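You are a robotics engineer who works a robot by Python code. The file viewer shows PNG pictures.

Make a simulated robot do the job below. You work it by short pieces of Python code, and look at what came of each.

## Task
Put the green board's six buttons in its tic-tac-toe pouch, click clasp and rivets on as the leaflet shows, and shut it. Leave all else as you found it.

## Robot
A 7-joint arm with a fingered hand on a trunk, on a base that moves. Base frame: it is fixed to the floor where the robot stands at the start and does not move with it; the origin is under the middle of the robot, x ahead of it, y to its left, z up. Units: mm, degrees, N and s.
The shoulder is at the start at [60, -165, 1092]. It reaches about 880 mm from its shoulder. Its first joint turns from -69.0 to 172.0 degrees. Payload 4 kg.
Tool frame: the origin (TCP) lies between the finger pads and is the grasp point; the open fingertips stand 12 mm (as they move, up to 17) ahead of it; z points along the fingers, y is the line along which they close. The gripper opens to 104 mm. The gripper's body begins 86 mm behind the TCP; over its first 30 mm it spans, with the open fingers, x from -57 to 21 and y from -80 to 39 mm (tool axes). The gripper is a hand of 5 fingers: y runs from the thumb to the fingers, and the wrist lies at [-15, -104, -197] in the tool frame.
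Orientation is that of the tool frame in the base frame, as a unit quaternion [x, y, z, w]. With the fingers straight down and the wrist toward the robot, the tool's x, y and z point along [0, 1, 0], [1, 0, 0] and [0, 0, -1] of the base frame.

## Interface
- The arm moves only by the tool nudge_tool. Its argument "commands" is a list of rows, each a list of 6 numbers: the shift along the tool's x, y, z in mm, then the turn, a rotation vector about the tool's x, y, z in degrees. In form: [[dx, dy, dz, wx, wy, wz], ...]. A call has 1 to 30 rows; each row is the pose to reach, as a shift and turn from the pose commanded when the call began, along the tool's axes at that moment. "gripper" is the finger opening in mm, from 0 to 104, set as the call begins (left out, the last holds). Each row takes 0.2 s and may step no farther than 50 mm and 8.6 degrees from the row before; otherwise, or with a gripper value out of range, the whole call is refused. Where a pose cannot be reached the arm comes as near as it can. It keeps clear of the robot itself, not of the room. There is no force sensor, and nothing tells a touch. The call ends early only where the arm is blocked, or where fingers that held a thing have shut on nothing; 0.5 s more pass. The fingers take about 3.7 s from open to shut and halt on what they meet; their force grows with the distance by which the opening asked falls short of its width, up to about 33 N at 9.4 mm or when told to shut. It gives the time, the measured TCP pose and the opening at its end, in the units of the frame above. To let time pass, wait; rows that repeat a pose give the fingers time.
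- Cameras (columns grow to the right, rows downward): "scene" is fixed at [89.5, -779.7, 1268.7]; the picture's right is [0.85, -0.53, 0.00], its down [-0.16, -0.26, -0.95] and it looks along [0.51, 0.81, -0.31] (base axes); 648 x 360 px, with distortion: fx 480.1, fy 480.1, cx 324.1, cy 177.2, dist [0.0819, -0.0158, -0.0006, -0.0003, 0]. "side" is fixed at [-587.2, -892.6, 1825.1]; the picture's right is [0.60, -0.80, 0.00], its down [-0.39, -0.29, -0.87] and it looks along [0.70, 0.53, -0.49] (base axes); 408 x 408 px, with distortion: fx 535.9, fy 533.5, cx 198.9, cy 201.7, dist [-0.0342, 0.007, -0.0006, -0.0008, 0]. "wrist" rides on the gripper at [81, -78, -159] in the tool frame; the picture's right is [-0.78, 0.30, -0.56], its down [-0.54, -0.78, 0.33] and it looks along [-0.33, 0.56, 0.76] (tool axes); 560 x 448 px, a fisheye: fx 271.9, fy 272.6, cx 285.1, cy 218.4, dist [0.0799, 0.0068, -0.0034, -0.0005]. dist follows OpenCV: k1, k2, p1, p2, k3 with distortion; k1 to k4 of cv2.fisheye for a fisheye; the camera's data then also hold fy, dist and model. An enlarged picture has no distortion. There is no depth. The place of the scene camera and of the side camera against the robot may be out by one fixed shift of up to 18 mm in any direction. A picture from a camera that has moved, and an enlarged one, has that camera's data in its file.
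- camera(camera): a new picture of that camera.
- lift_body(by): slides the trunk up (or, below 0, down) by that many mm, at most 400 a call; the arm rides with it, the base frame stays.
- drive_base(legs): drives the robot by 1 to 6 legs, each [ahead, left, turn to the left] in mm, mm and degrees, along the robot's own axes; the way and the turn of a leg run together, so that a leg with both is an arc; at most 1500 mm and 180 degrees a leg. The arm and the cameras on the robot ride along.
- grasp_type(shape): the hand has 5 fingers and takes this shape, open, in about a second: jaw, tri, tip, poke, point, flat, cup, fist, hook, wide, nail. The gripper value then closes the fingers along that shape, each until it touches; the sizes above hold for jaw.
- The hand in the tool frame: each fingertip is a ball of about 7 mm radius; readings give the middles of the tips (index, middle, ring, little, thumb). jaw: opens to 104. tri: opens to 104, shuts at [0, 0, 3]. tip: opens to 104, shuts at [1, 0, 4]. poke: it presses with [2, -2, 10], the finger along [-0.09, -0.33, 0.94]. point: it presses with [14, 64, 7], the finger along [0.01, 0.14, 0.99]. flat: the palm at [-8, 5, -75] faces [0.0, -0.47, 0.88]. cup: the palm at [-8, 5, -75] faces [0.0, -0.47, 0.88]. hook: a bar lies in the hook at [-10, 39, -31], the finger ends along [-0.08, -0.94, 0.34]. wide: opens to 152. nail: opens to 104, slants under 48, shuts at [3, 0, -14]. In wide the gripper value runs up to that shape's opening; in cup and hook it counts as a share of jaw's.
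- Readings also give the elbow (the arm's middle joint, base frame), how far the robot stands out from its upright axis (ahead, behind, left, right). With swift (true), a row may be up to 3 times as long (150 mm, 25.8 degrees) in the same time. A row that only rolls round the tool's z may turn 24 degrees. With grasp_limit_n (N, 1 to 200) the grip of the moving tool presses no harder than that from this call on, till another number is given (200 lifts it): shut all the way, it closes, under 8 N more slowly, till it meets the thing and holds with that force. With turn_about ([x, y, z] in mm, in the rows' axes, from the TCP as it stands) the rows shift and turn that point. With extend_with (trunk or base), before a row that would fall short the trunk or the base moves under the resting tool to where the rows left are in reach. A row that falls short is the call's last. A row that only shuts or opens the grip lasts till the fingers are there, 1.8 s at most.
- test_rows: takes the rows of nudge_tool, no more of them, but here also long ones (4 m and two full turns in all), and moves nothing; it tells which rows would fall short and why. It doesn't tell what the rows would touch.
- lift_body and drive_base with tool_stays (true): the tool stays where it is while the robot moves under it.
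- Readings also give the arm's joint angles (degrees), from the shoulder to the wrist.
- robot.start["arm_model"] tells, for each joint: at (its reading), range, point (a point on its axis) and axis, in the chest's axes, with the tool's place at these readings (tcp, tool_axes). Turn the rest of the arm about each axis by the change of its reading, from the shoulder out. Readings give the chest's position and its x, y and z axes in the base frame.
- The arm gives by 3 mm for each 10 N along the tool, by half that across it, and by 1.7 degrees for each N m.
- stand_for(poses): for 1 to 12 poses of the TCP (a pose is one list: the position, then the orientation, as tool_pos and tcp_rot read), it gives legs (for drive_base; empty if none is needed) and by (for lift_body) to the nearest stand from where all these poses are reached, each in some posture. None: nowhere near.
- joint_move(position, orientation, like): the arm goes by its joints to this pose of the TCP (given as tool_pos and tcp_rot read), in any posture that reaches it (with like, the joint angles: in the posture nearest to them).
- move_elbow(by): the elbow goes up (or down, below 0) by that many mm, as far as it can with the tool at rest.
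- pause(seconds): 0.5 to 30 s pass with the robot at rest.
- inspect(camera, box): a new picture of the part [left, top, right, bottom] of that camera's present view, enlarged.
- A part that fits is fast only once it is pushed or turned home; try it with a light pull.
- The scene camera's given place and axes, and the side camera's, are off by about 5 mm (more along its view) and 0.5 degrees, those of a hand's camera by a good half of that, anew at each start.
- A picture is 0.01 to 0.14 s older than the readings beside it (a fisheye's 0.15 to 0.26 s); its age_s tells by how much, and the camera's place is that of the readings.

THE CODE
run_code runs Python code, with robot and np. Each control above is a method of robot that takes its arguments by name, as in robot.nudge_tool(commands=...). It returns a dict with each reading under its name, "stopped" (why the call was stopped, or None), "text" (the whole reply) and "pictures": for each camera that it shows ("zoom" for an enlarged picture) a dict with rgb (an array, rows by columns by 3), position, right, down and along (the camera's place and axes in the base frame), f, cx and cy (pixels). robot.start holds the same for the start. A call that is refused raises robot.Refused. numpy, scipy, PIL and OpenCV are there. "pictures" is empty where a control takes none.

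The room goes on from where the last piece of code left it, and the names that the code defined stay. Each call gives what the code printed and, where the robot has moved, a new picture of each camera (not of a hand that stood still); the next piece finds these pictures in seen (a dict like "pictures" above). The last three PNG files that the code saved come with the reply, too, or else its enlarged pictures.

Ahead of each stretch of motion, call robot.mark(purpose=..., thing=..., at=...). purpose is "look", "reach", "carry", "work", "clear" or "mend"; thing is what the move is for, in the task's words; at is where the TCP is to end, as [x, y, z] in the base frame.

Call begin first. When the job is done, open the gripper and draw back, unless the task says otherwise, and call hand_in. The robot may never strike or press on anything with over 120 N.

Request:
begin()

```text
The code runs in /workdir/runs/start0.
clock: 0.0
tool_pos: [348.6, -388.8, 1082.9]
tcp_rot: [0.707, 0.707, 0.0, 0.0]
grip_width: 103.5
shape: jaw
fingertips: [[5.4, 58.2, 3.2], [-10.5, 59.3, 4.1], [-27.8, 58.9, -0.3], [-43.0, 57.4, -19.0], [0.7, -59.2, 2.1]]
joint angles: [46.3, 127.6, -28.7, 122.6, 116.4, -58.6, 12.1]
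elbow: [-74.1, -443.0, 1244.9]
trunk travel left (down, up): [-587.0, 323.0]
robot x, y, heading: [-0.8, -2.7, 0.2]
stands out: [424.0, 240.0, 240.0, 517.0]
chest position: [0.3, -4.2, 1092.5]
chest axes: [[1.0, 0.0, -0.0002], [0.0, 1.0, 0.0037], [0.0002, -0.0037, 1.0]]
at 0 s; pictures: scene, wrist, side
```

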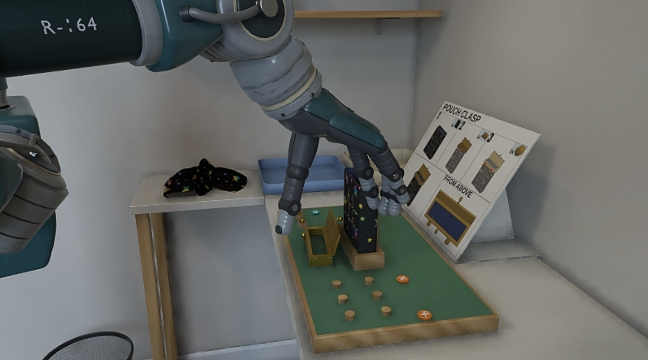

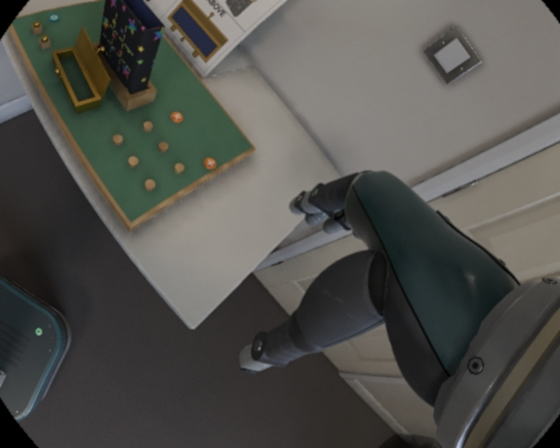

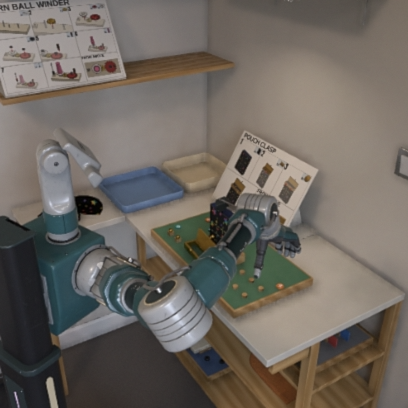

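```python
from PIL import Image
import cv2, json
print({k:v for k,v in robot.start.items() if k!='pictures'})
def save(p,name,scale=1):
    im=Image.fromarray(p['rgb'] if isinstance(p,dict) else p)
    if scale!=1: im=im.resize((int(im.width*scale),int(im.height*scale)),Image.LANCZOS)
    im.save(name)
def insp(cam,box,name=None,scale=1):
    r=robot.inspect(camera=cam,box=box)
    p=r['pictures']['zoom']
    if name: save(p,name,scale)
    return p
p=insp('scene',[395,90,555,260],'a.png'); print(p['rgb'].shape,{k:v for k,v in p.items() if k!='rgb'})
p=insp('scene',[280,160,420,280],'b.png')
p=insp('scene',[300,250,460,350],'c.png')
```

```text
{'stopped': None, 'text': 'clock: 0.0\ntool_pos: [348.6, -388.8, 1082.9]\ntcp_rot: [0.707, 0.707, 0.0, 0.0]\ngrip_width: 103.5\nshape: jaw\nfingertips: [[5.4, 58.2, 3.2], [-10.5, 59.3, 4.1], [-27.8, 58.9, -0.3], [-43.0, 57.4, -19.0], [0.7, -59.2, 2.1]]\njoint angles: [46.3, 127.6, -28.7, 122.6, 116.4, -58.6, 12.1]\nelbow: [-74.1, -443.0, 1244.9]\ntrunk travel left (down, up): [-587.0, 323.0]\nrobot x, y, heading: [-0.8, -2.7, 0.2]\nstands out: [424.0, 240.0, 240.0, 517.0]\nchest position: [0.3, -4.2, 1092.5]\nchest axes: [[1.0, 0.0, -0.0002], [0.0, 1.0, 0.0037], [0.0002, -0.0037, 1.0]]', 'clock': 0.0, 'tool_pos': [348.6, -388.8, 1082.9], 'tcp_rot': [0.707, 0.707, 0.0, 0.0], 'grip_width': 103.5, 'shape': 'jaw', 'fingertips': [[5.4, 58.2, 3.2], [-10.5, 59.3, 4.1], [-27.8, 58.9, -0.3], [-43.0, 57.4, -19.0], [0.7, -59.2, 2.1]], 'joint angles': [46.3, 127.6, -28.7, 122.6, 116.4, -58.6, 12.1], 'elbow': [-74.1, -443.0, 1244.9], 'trunk travel left (down, up)': [-587.0, 323.0], 'robot x, y, heading': [-0.8, -2.7, 0.2], 'stands out': [424.0, 240.0, 240.0, 517.0], 'chest position': [0.3, -4.2, 1092.5], 'chest axes': [[1.0, 0.0, -0.0002], [0.0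, 1.0, 0.0037], [0.0002, -0.0037, 1.0]], 'arm_model': {'at': [46.32, 127.59, -28.7, 122.56, 116.43, -58.64, 12.11], 'range': [[-66.0, 170.0], [-23.0, 147.0], [-147.0, 147.0], [2.0, 144.0], [-164.0, 164.0], [-115.0, 115.0], [-172.0, 172.0]], 'point': [[59.7, -91.0, 0.3], [59.7, -161.0, 0.5], [14.7, -241.6, 43.8], [-72.7, -435.7, 152.2], [29.7, -433.7, 172.2], [242.9, -394.6, 190.9], [276.0, -394.9, 147.0]], 'axis': [[0.0, -1.0, 0.0037], [-0.6905, -0.0027, -0.7233], [-0.4413, -0.7908, 0.4242], [-0.1712, 0.5382, 0.8253], [0.9799, 0.1798, 0.086], [0.1677, -0.9769, 0.1325], [0.6021, -0.005, -0.7984]], 'slides': [False, False, False, False, False, False, False], 'tcp': [347.4, -380.8, -6.4], 'tool_axes': [[-0.0002, 1.0, -0.0064], [1.0, 0.0002, 0.0003], [0.0003, -0.0064, -1.0]]}}
(359, 648, 3) {'position': array([  89.5, -779.7, 1268.7]), 'right': array([ 0.8465, -0.5324,  0.    ]), 'down': array([-0.1626, -0.2585, -0.9522]), 'along': array([ 0.507 ,  0.806 , -0.3054]), 'f': 1018.8, 'cx': 8.2, 'cy': 184.1, 'age_s': 0.095}
at 0 s; pictures: a.png, b.png, c.png
```

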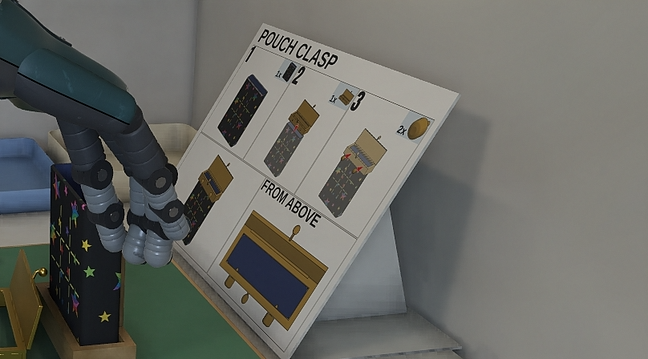

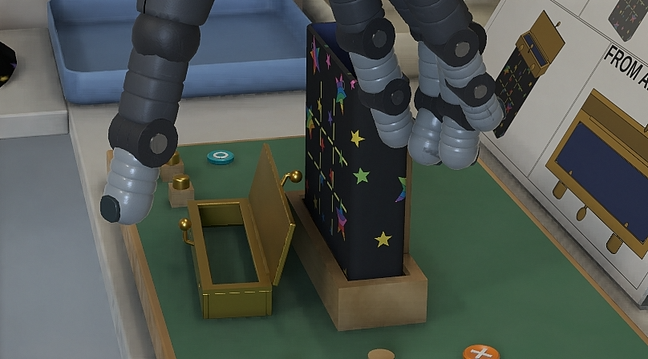

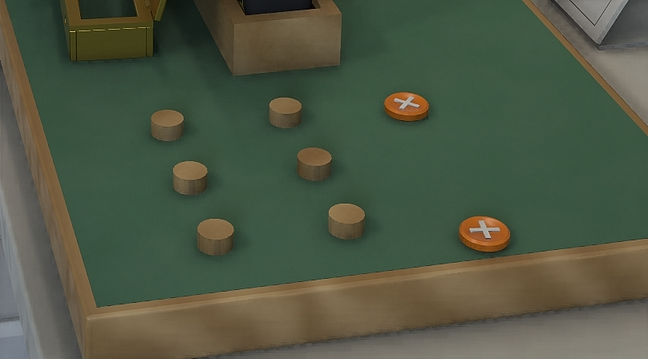

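```python
p=insp('scene',[420,105,510,175],'a.png',2)
p=insp('scene',[460,130,540,200],'b.png',2)
p=insp('scene',[400,160,490,250],'c.png',2)
```

```text
at 0 s; pictures: a.png, b.png, c.png
```

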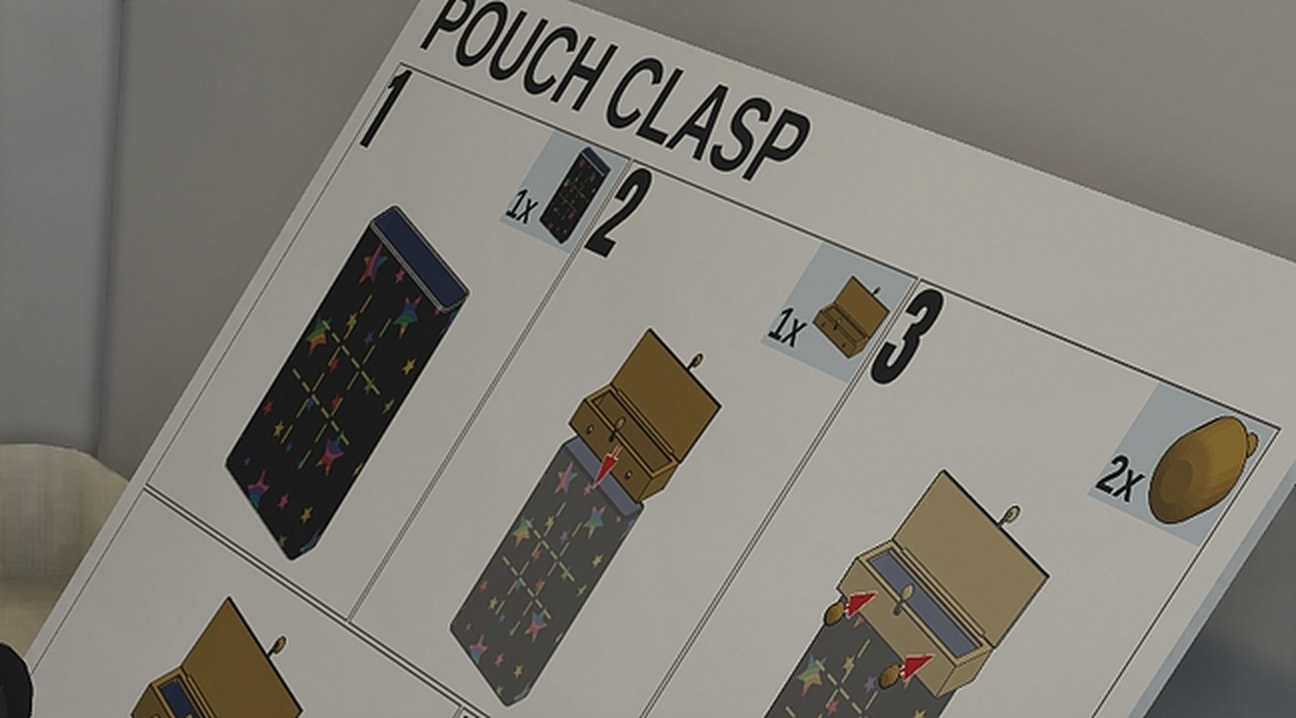

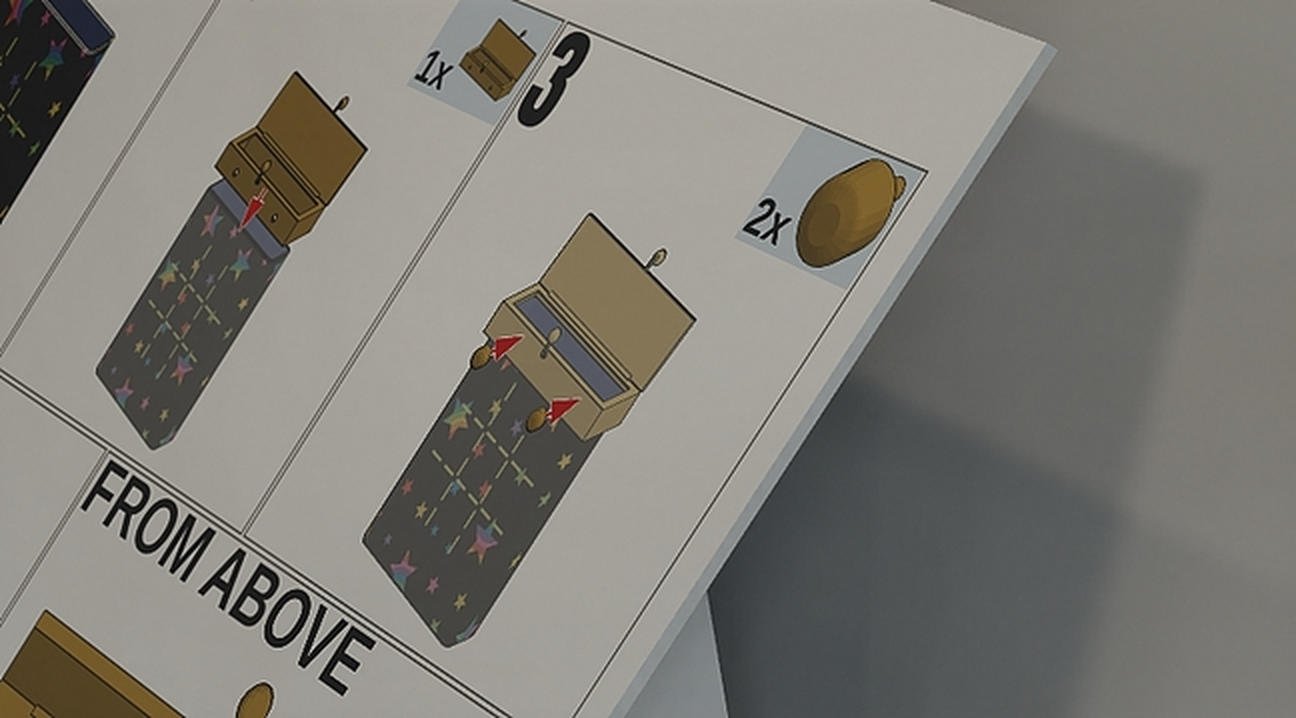

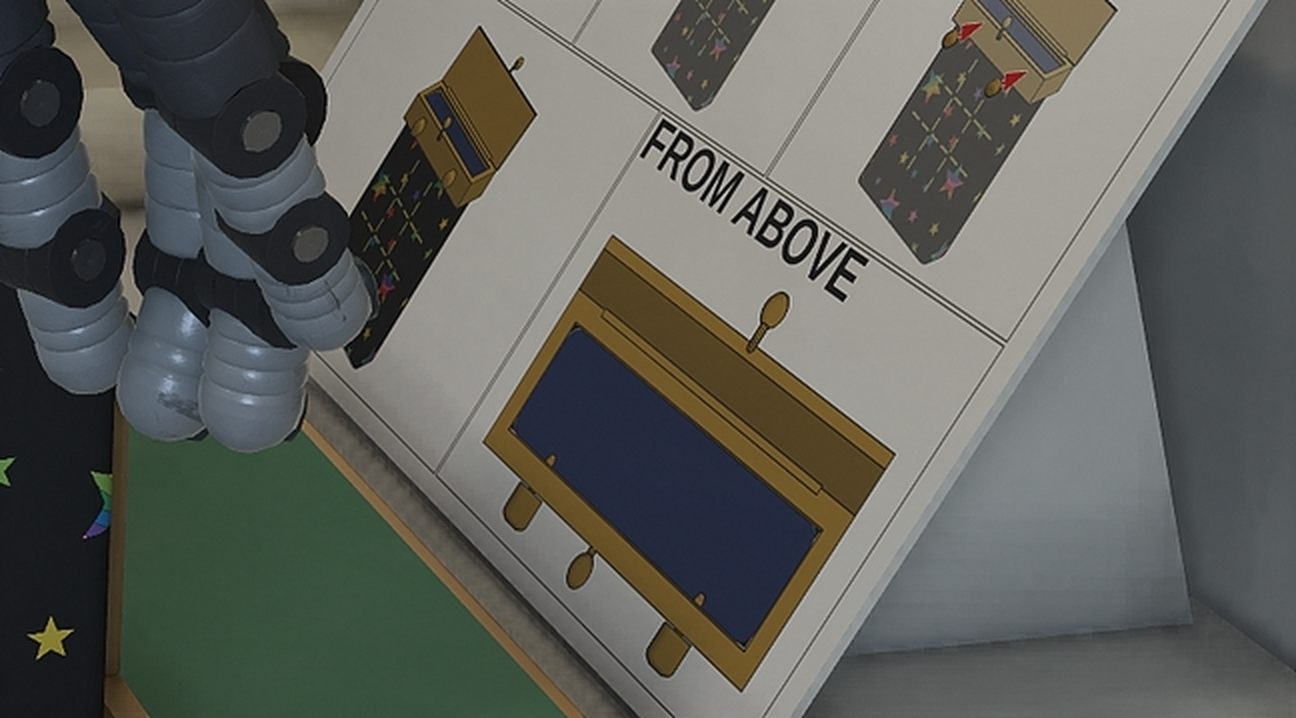

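```python
p=insp('wrist',[0,0,260,230],'a.png',2)
p=insp('wrist',[10,0,130,110],'b.png',2)
p=insp('side',[140,190,320,330],'c.png',2)
```

```text
at 0 s; pictures: a.png, b.png, c.png
```

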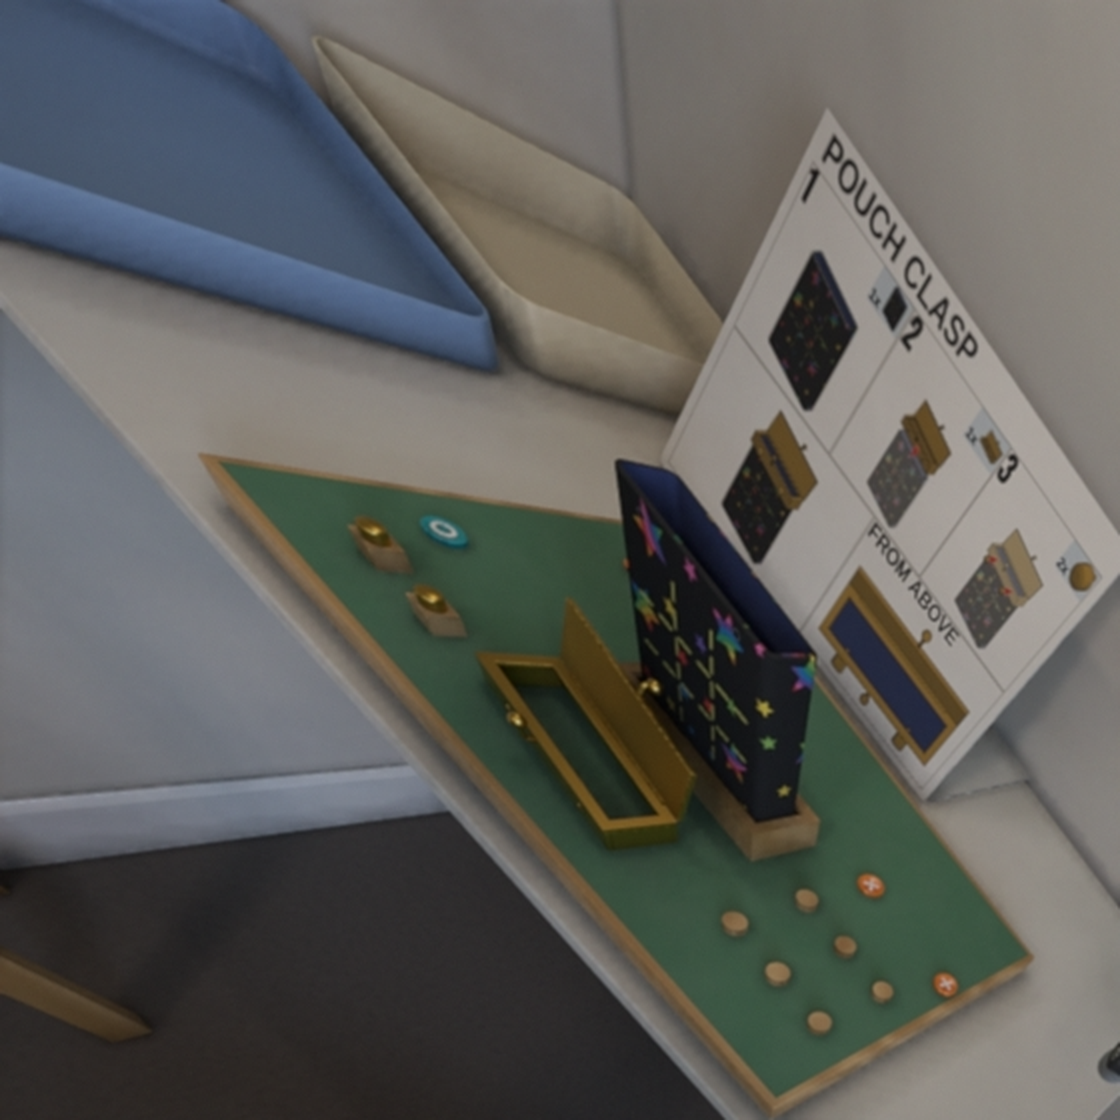

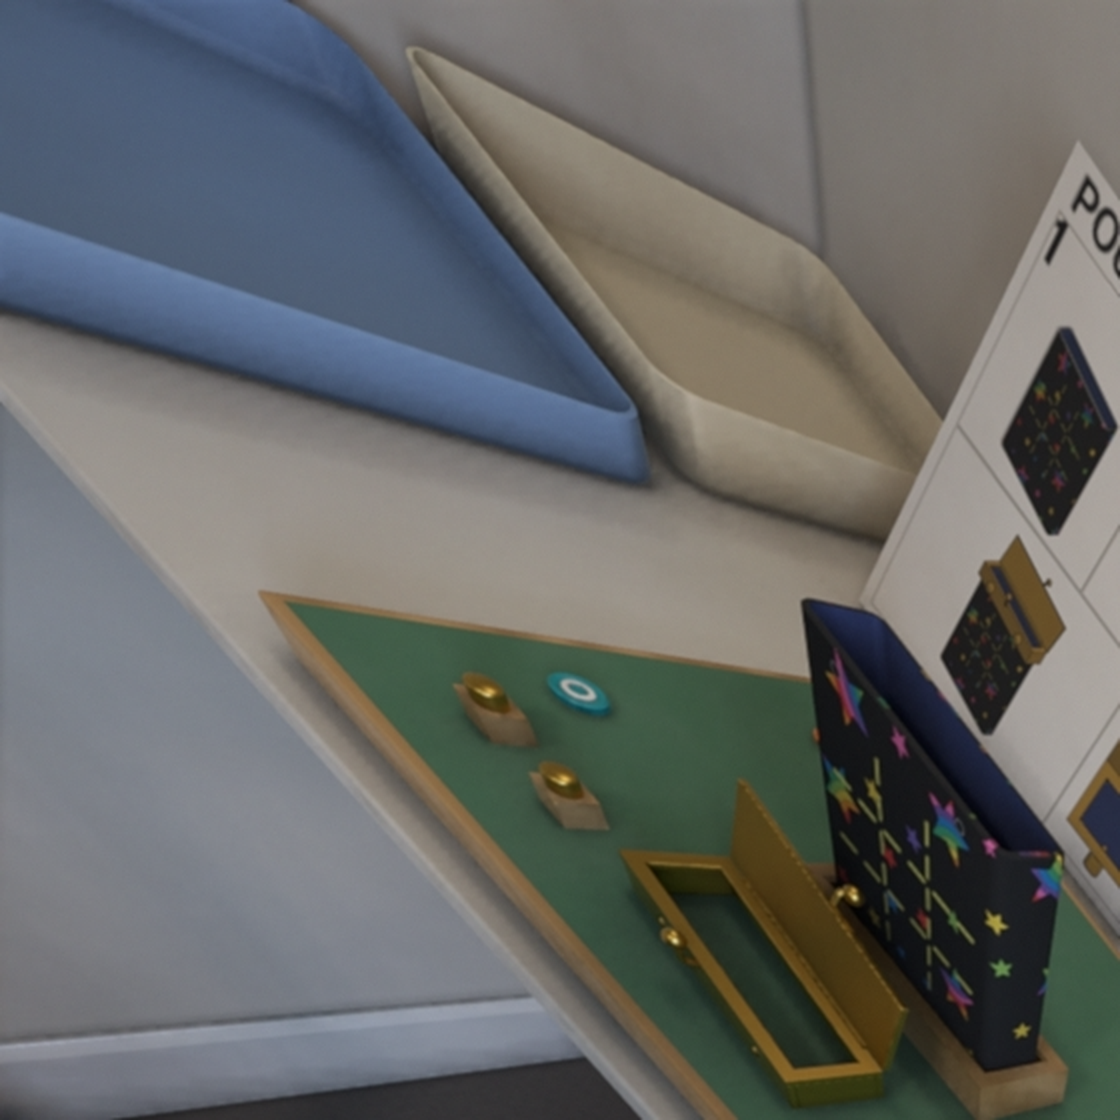

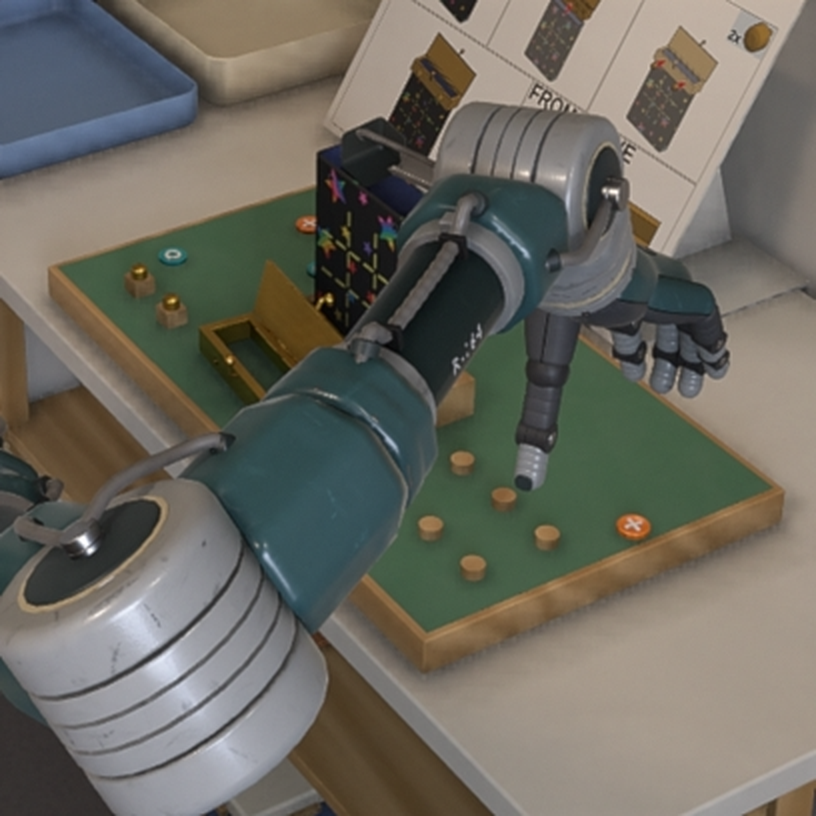

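```python
from scipy.spatial.transform import Rotation as Rot
from scipy.optimize import least_squares
from PIL import ImageDraw
P={}
def grid(p,name,scale=2,step=50):
    im=Image.fromarray(p['rgb']).resize((int(p['rgb'].shape[1]*scale),int(p['rgb'].shape[0]*scale)),Image.LANCZOS)
    im.save(name)
def shot(key,cam,box,name=None,scale=2):
    p=insp(cam,box); p['scale']=scale; P[key]=p
    if name: save(p,name,scale)
    return p
def ray(p,uv):
    if isinstance(p,str): p=P[p]
    s=p.get('scale',1)
    u=(uv[0]+0.5)/s-0.5; v=(uv[1]+0.5)/s-0.5
    d=p['along']+p['right']*(u-p['cx'])/p['f']+p['down']*(v-p['cy'])/p.get('fy',p['f'])
    return np.array(p['position'],float),d/np.linalg.norm(d)
def proj(p,X):
    if isinstance(p,str): p=P[p]
    s=p.get('scale',1)
    d=np.array(X,float)-p['position']
    u=p['cx']+p['f']*(d@p['right'])/(d@p['along']); v=p['cy']+p.get('fy',p['f'])*(d@p['down'])/(d@p['along'])
    return np.stack([(u+0.5)*s-0.5,(v+0.5)*s-0.5],-1)
def tri(*obs):
    A=np.zeros((3,3));b=np.zeros(3);rs=[]
    for k,uv in obs:
        o,d=ray(k,uv);M=np.eye(3)-np.outer(d,d);A+=M;b+=M@o;rs.append((o,M))
    X=np.linalg.solve(A,b)
    return X.round(1),[round(float(np.linalg.norm(M@(X-o))),1) for o,M in rs]
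def onz(k,uv,z):
    o,d=ray(k,uv);return o+d*(z-o[2])/d[2]
p=shot('s1','scene',[280,195,388,275],'a.png')
print({k:v for k,v in p.items() if k!='rgb'})
p=shot('d1','side',[148,195,228,275],'b.png',3)
print({k:v for k,v in p.items() if k!='rgb'})
p=shot('w1','wrist',[40,20,150,120],'c.png')
print({k:v for k,v in p.items() if k!='rgb'})
print({c:{k:v for k,v in p.items() if k!='rgb'} for c,p in robot.start['pictures'].items()})
```

```text
{'position': array([  89.5, -779.7, 1268.7]), 'right': array([ 0.8465, -0.5324,  0.    ]), 'down': array([-0.1626, -0.2585, -0.9522]), 'along': array([ 0.507 ,  0.806 , -0.3054]), 'f': 2162.9, 'cx': 279.3, 'cy': -80.1, 'age_s': 0.095, 'scale': 2}
{'position': array([-587.2, -892.6, 1825.1]), 'right': array([ 0.6035, -0.7974,  0.    ]), 'down': array([-0.3872, -0.2931, -0.8742]), 'along': array([ 0.697 ,  0.5275, -0.4856]), 'f': 2716.9, 'cx': 259.0, 'cy': 34.0, 'age_s': 0.095, 'scale': 3}
{'position': array([ 269.9, -308. , 1240.9]), 'right': array([ 0.2968, -0.7763,  0.5561]), 'down': array([-0.7769, -0.5349, -0.332 ]), 'along': array([ 0.5553, -0.3334, -0.7619]), 'f': 667.1, 'cx': 926.4, 'cy': 787.1, 'age_s': 0.221, 'scale': 2}
{'scene': {'position': array([  89.5, -779.7, 1268.7]), 'right': array([ 0.8465, -0.5324,  0.    ]), 'down': array([-0.1626, -0.2585, -0.9522]), 'along': array([ 0.507 ,  0.806 , -0.3054]), 'f': 480.1, 'cx': 324.1, 'cy': 177.2, 'fy': 480.1, 'dist': array([ 0.0819, -0.0158, -0.0006, -0.0003,  0.    ]), 'model': 'radial', 'age_s': 0.095}, 'wrist': {'position': array([ 269.9, -308. , 1240.9]), 'right': array([ 0.2968, -0.7763,  0.5561]), 'down': array([-0.7769, -0.5349, -0.332 ]), 'along': array([ 0.5553, -0.3334, -0.7619]), 'f': 271.9, 'cx': 285.1, 'cy': 218.4, 'fy': 272.6, 'dist': array([ 0.0799,  0.0068, -0.0034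, -0.0005]), 'model': 'fisheye', 'age_s': 0.221}, 'side': {'position': array([-587.2, -892.6, 1825.1]), 'right': array([ 0.6035, -0.7974,  0.    ]), 'down': array([-0.3872, -0.2931, -0.8742]), 'along': array([ 0.697 ,  0.5275, -0.4856]), 'f': 535.9, 'cx': 198.9, 'cy': 201.7, 'fy': 533.5, 'dist': array([-0.0342,  0.007 , -0.0006, -0.0008,  0.    ]), 'model': 'radial', 'age_s': 0.095}}
at 0 s; pictures: a.png, b.png, c.png
```

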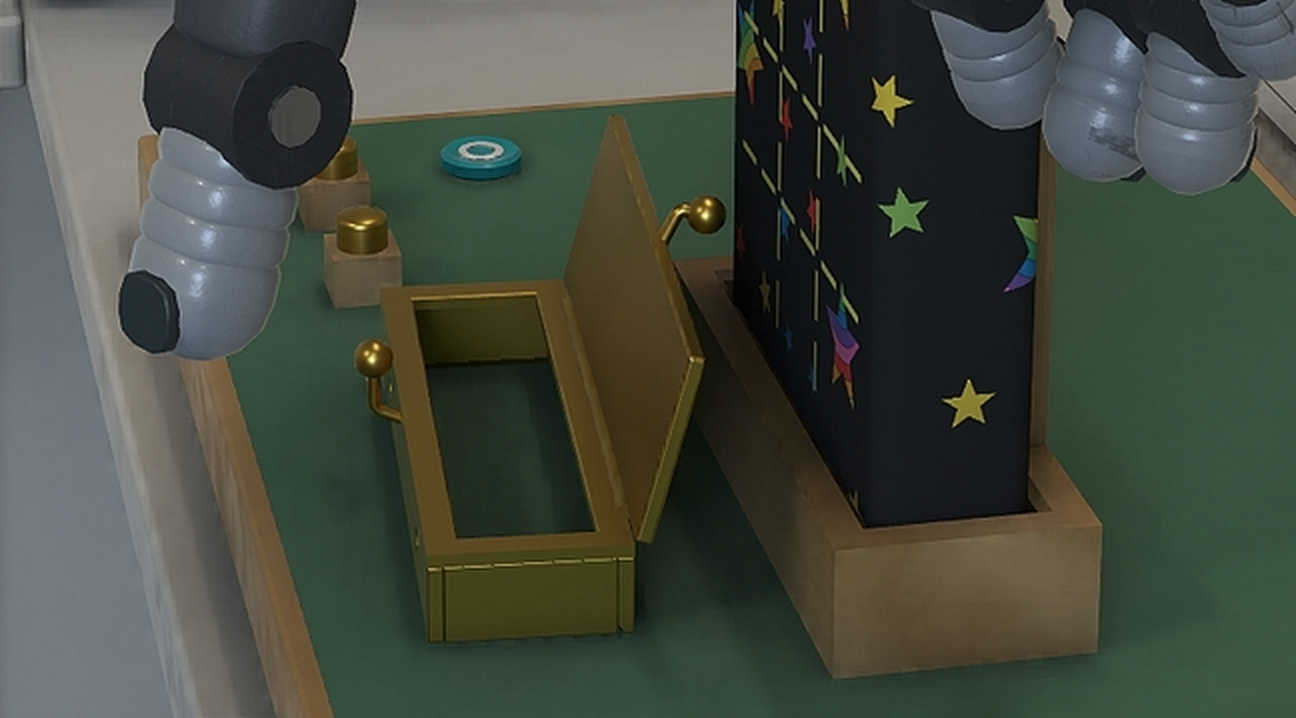

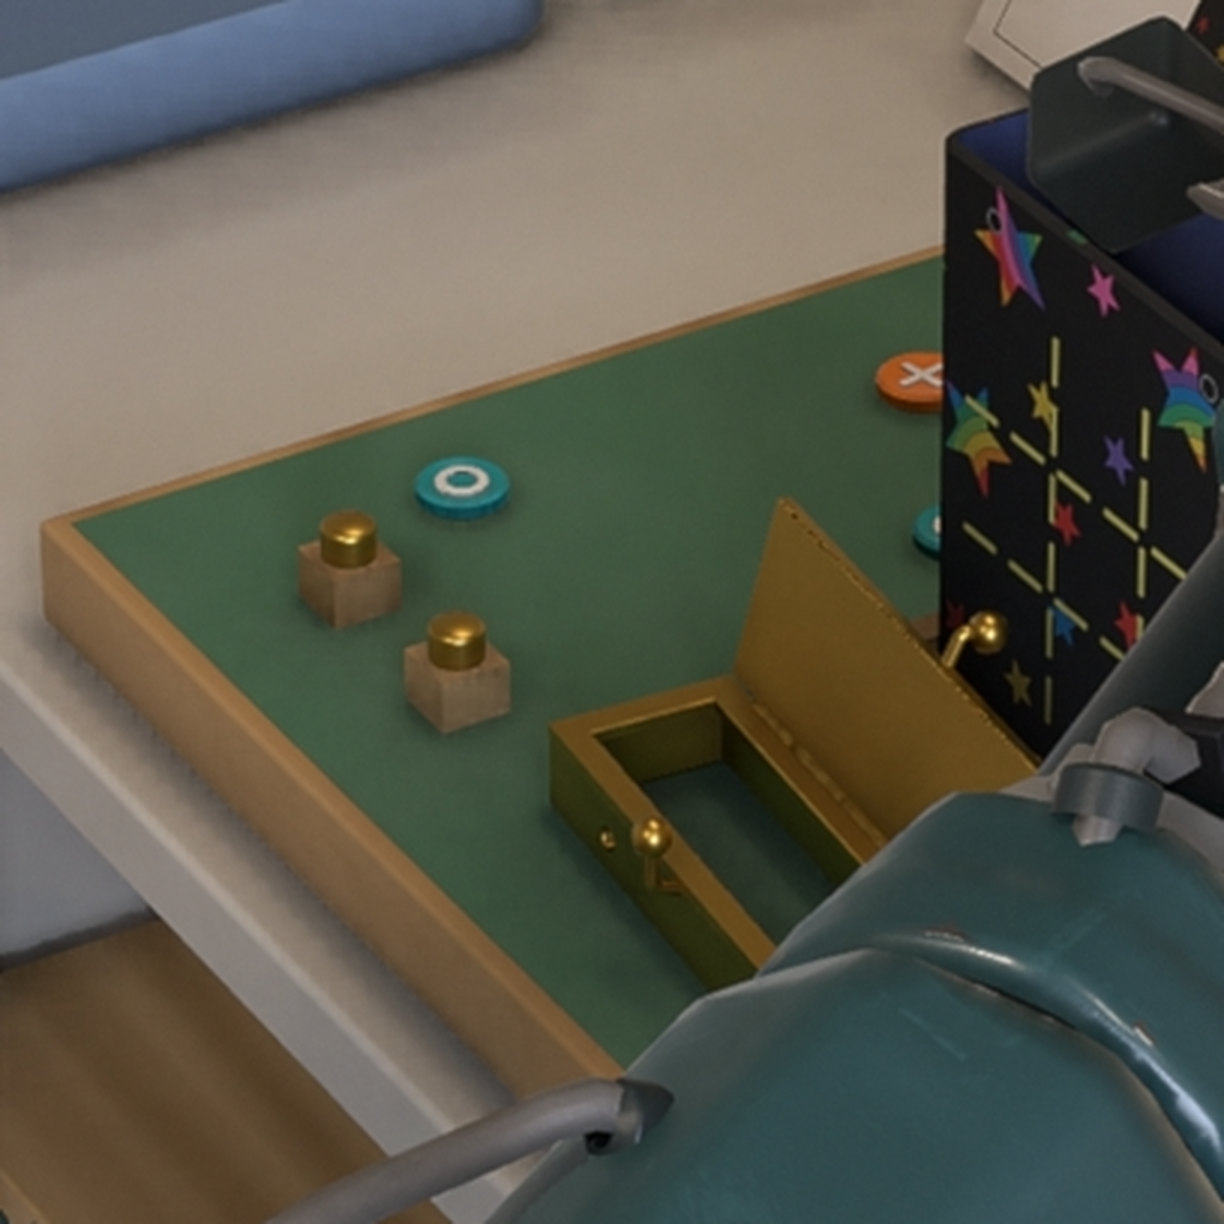

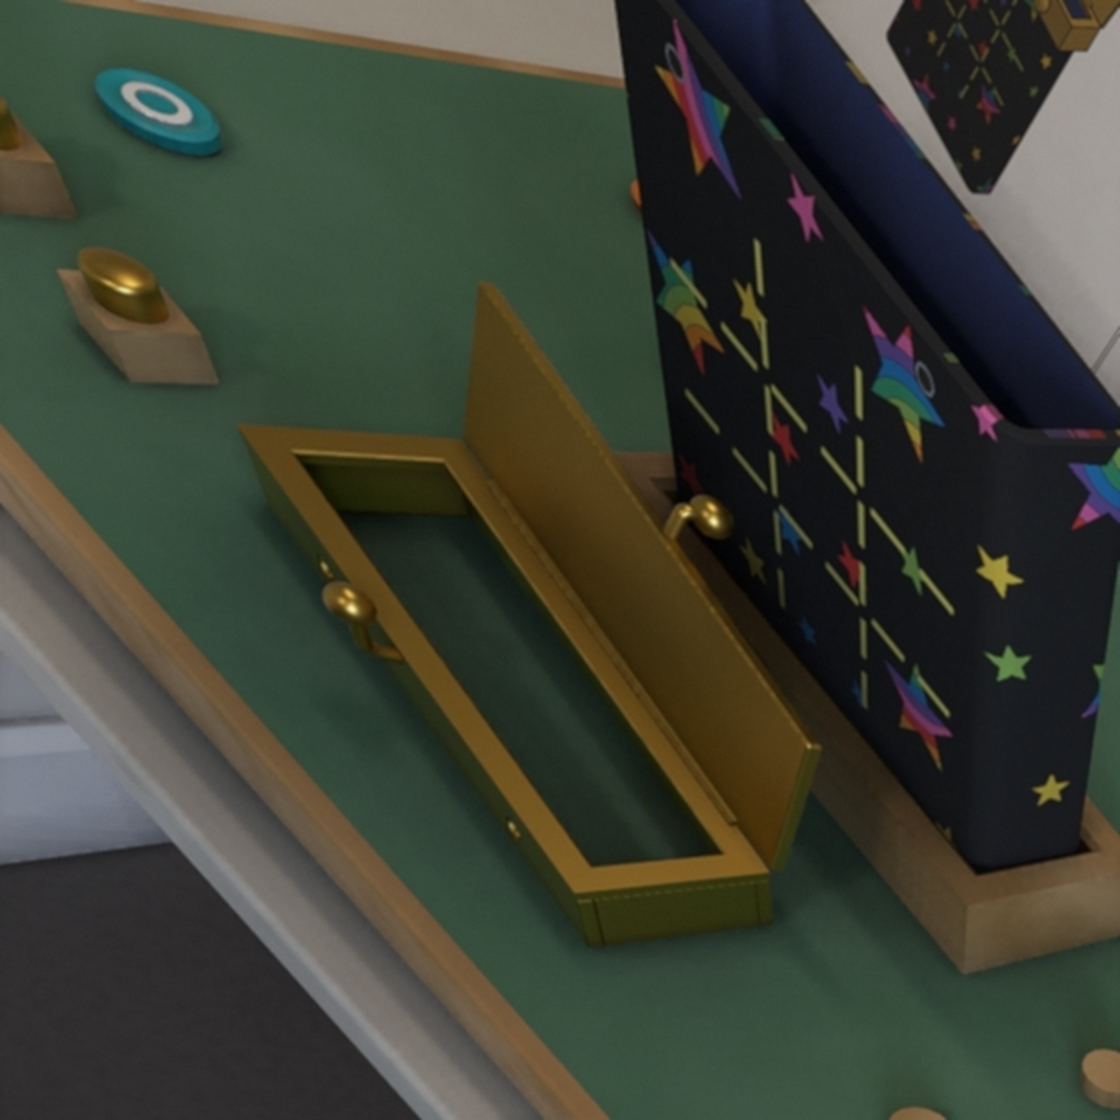

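```python
p=shot('s2','scene',[305,262,505,358],'a.png')
p=shot('d2','side',[222,240,318,330],'b.png',3)
p=shot('w2','wrist',[100,70,260,232],'c.png')
```

```text
at 0 s; pictures: a.png, b.png, c.png
```

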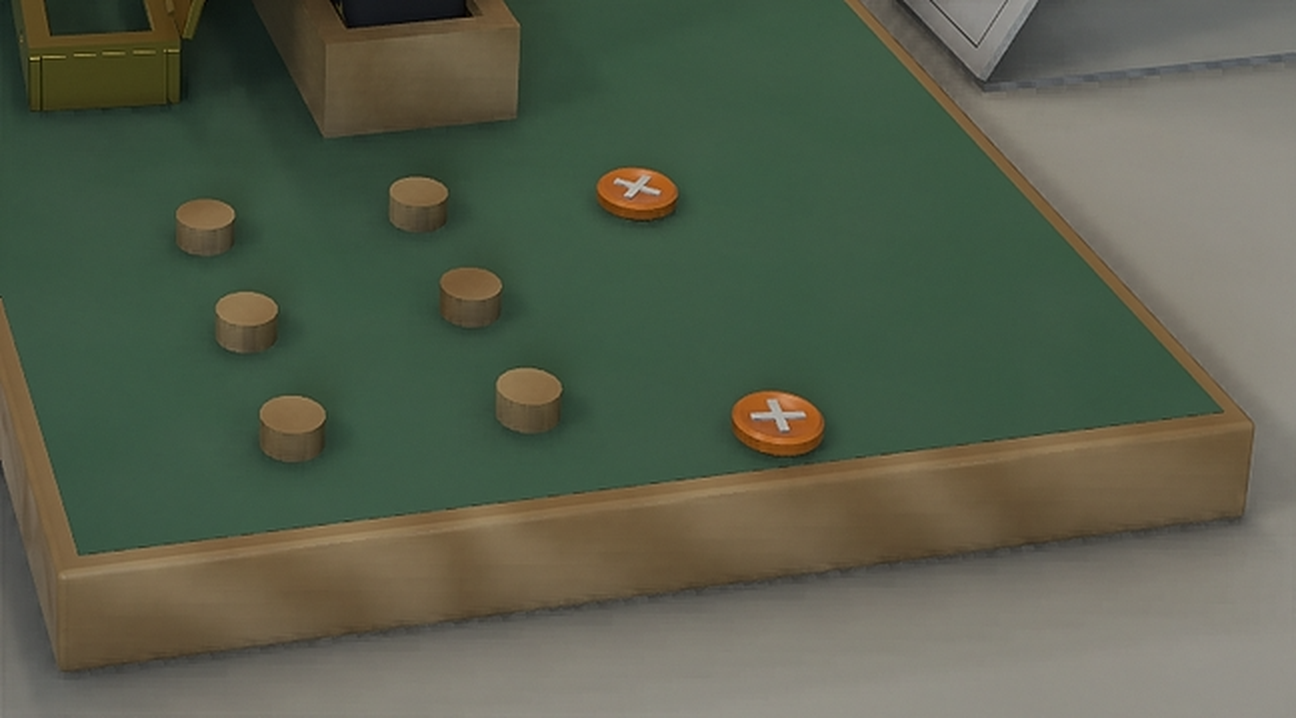

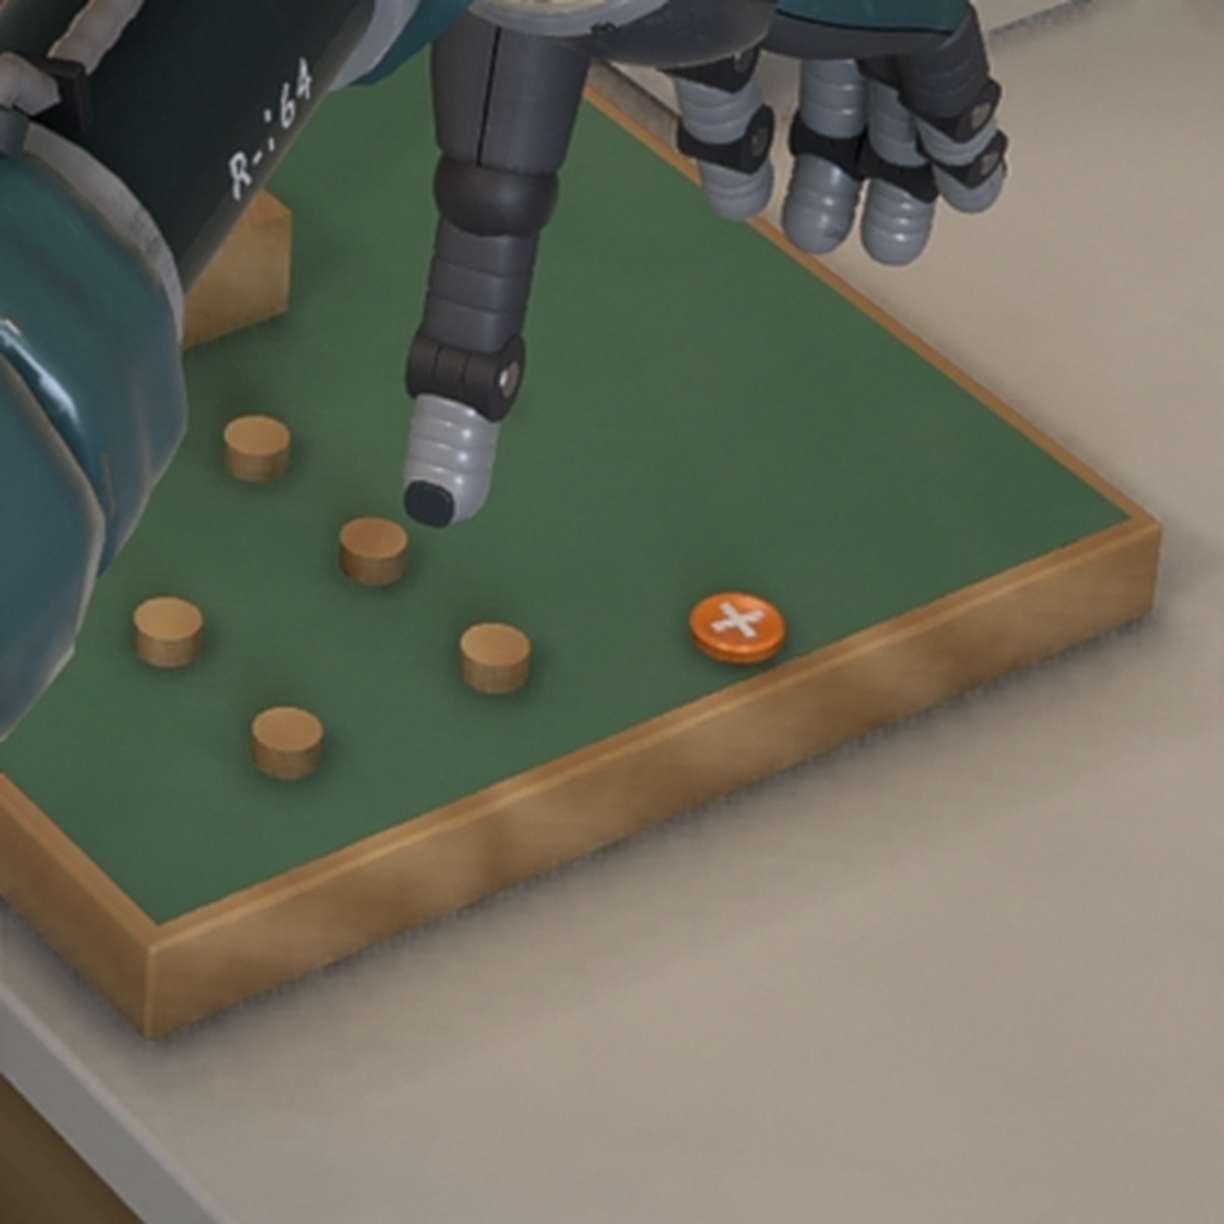

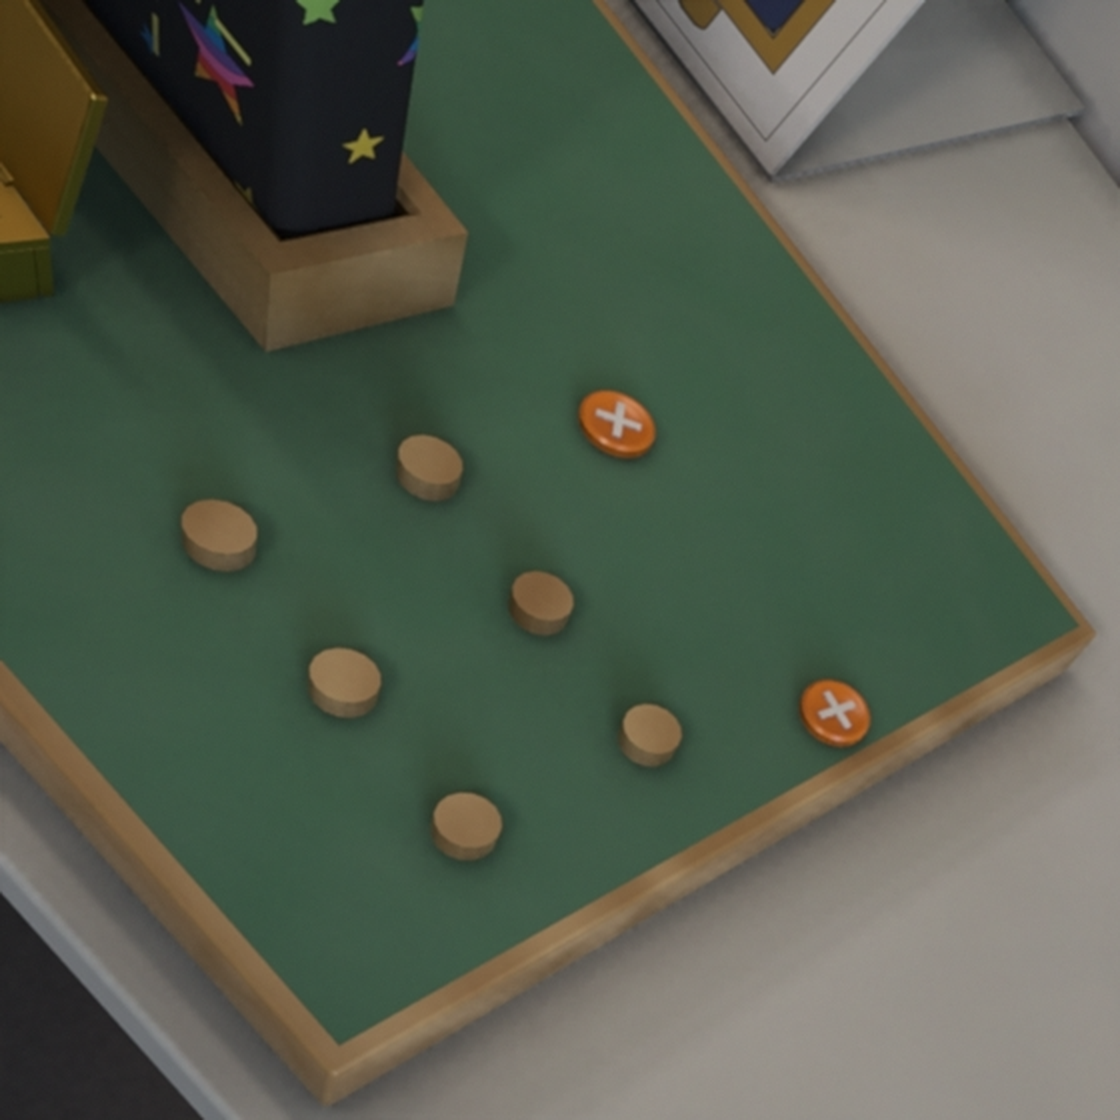

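```python
p=shot('s3','scene',[325,160,425,220],'a.png')
p=shot('w3','wrist',[85,0,185,75],'b.png')
p=shot('w4','wrist',[5,0,85,70],'c.png')
```

```text
at 0 s; pictures: a.png, b.png, c.png
```

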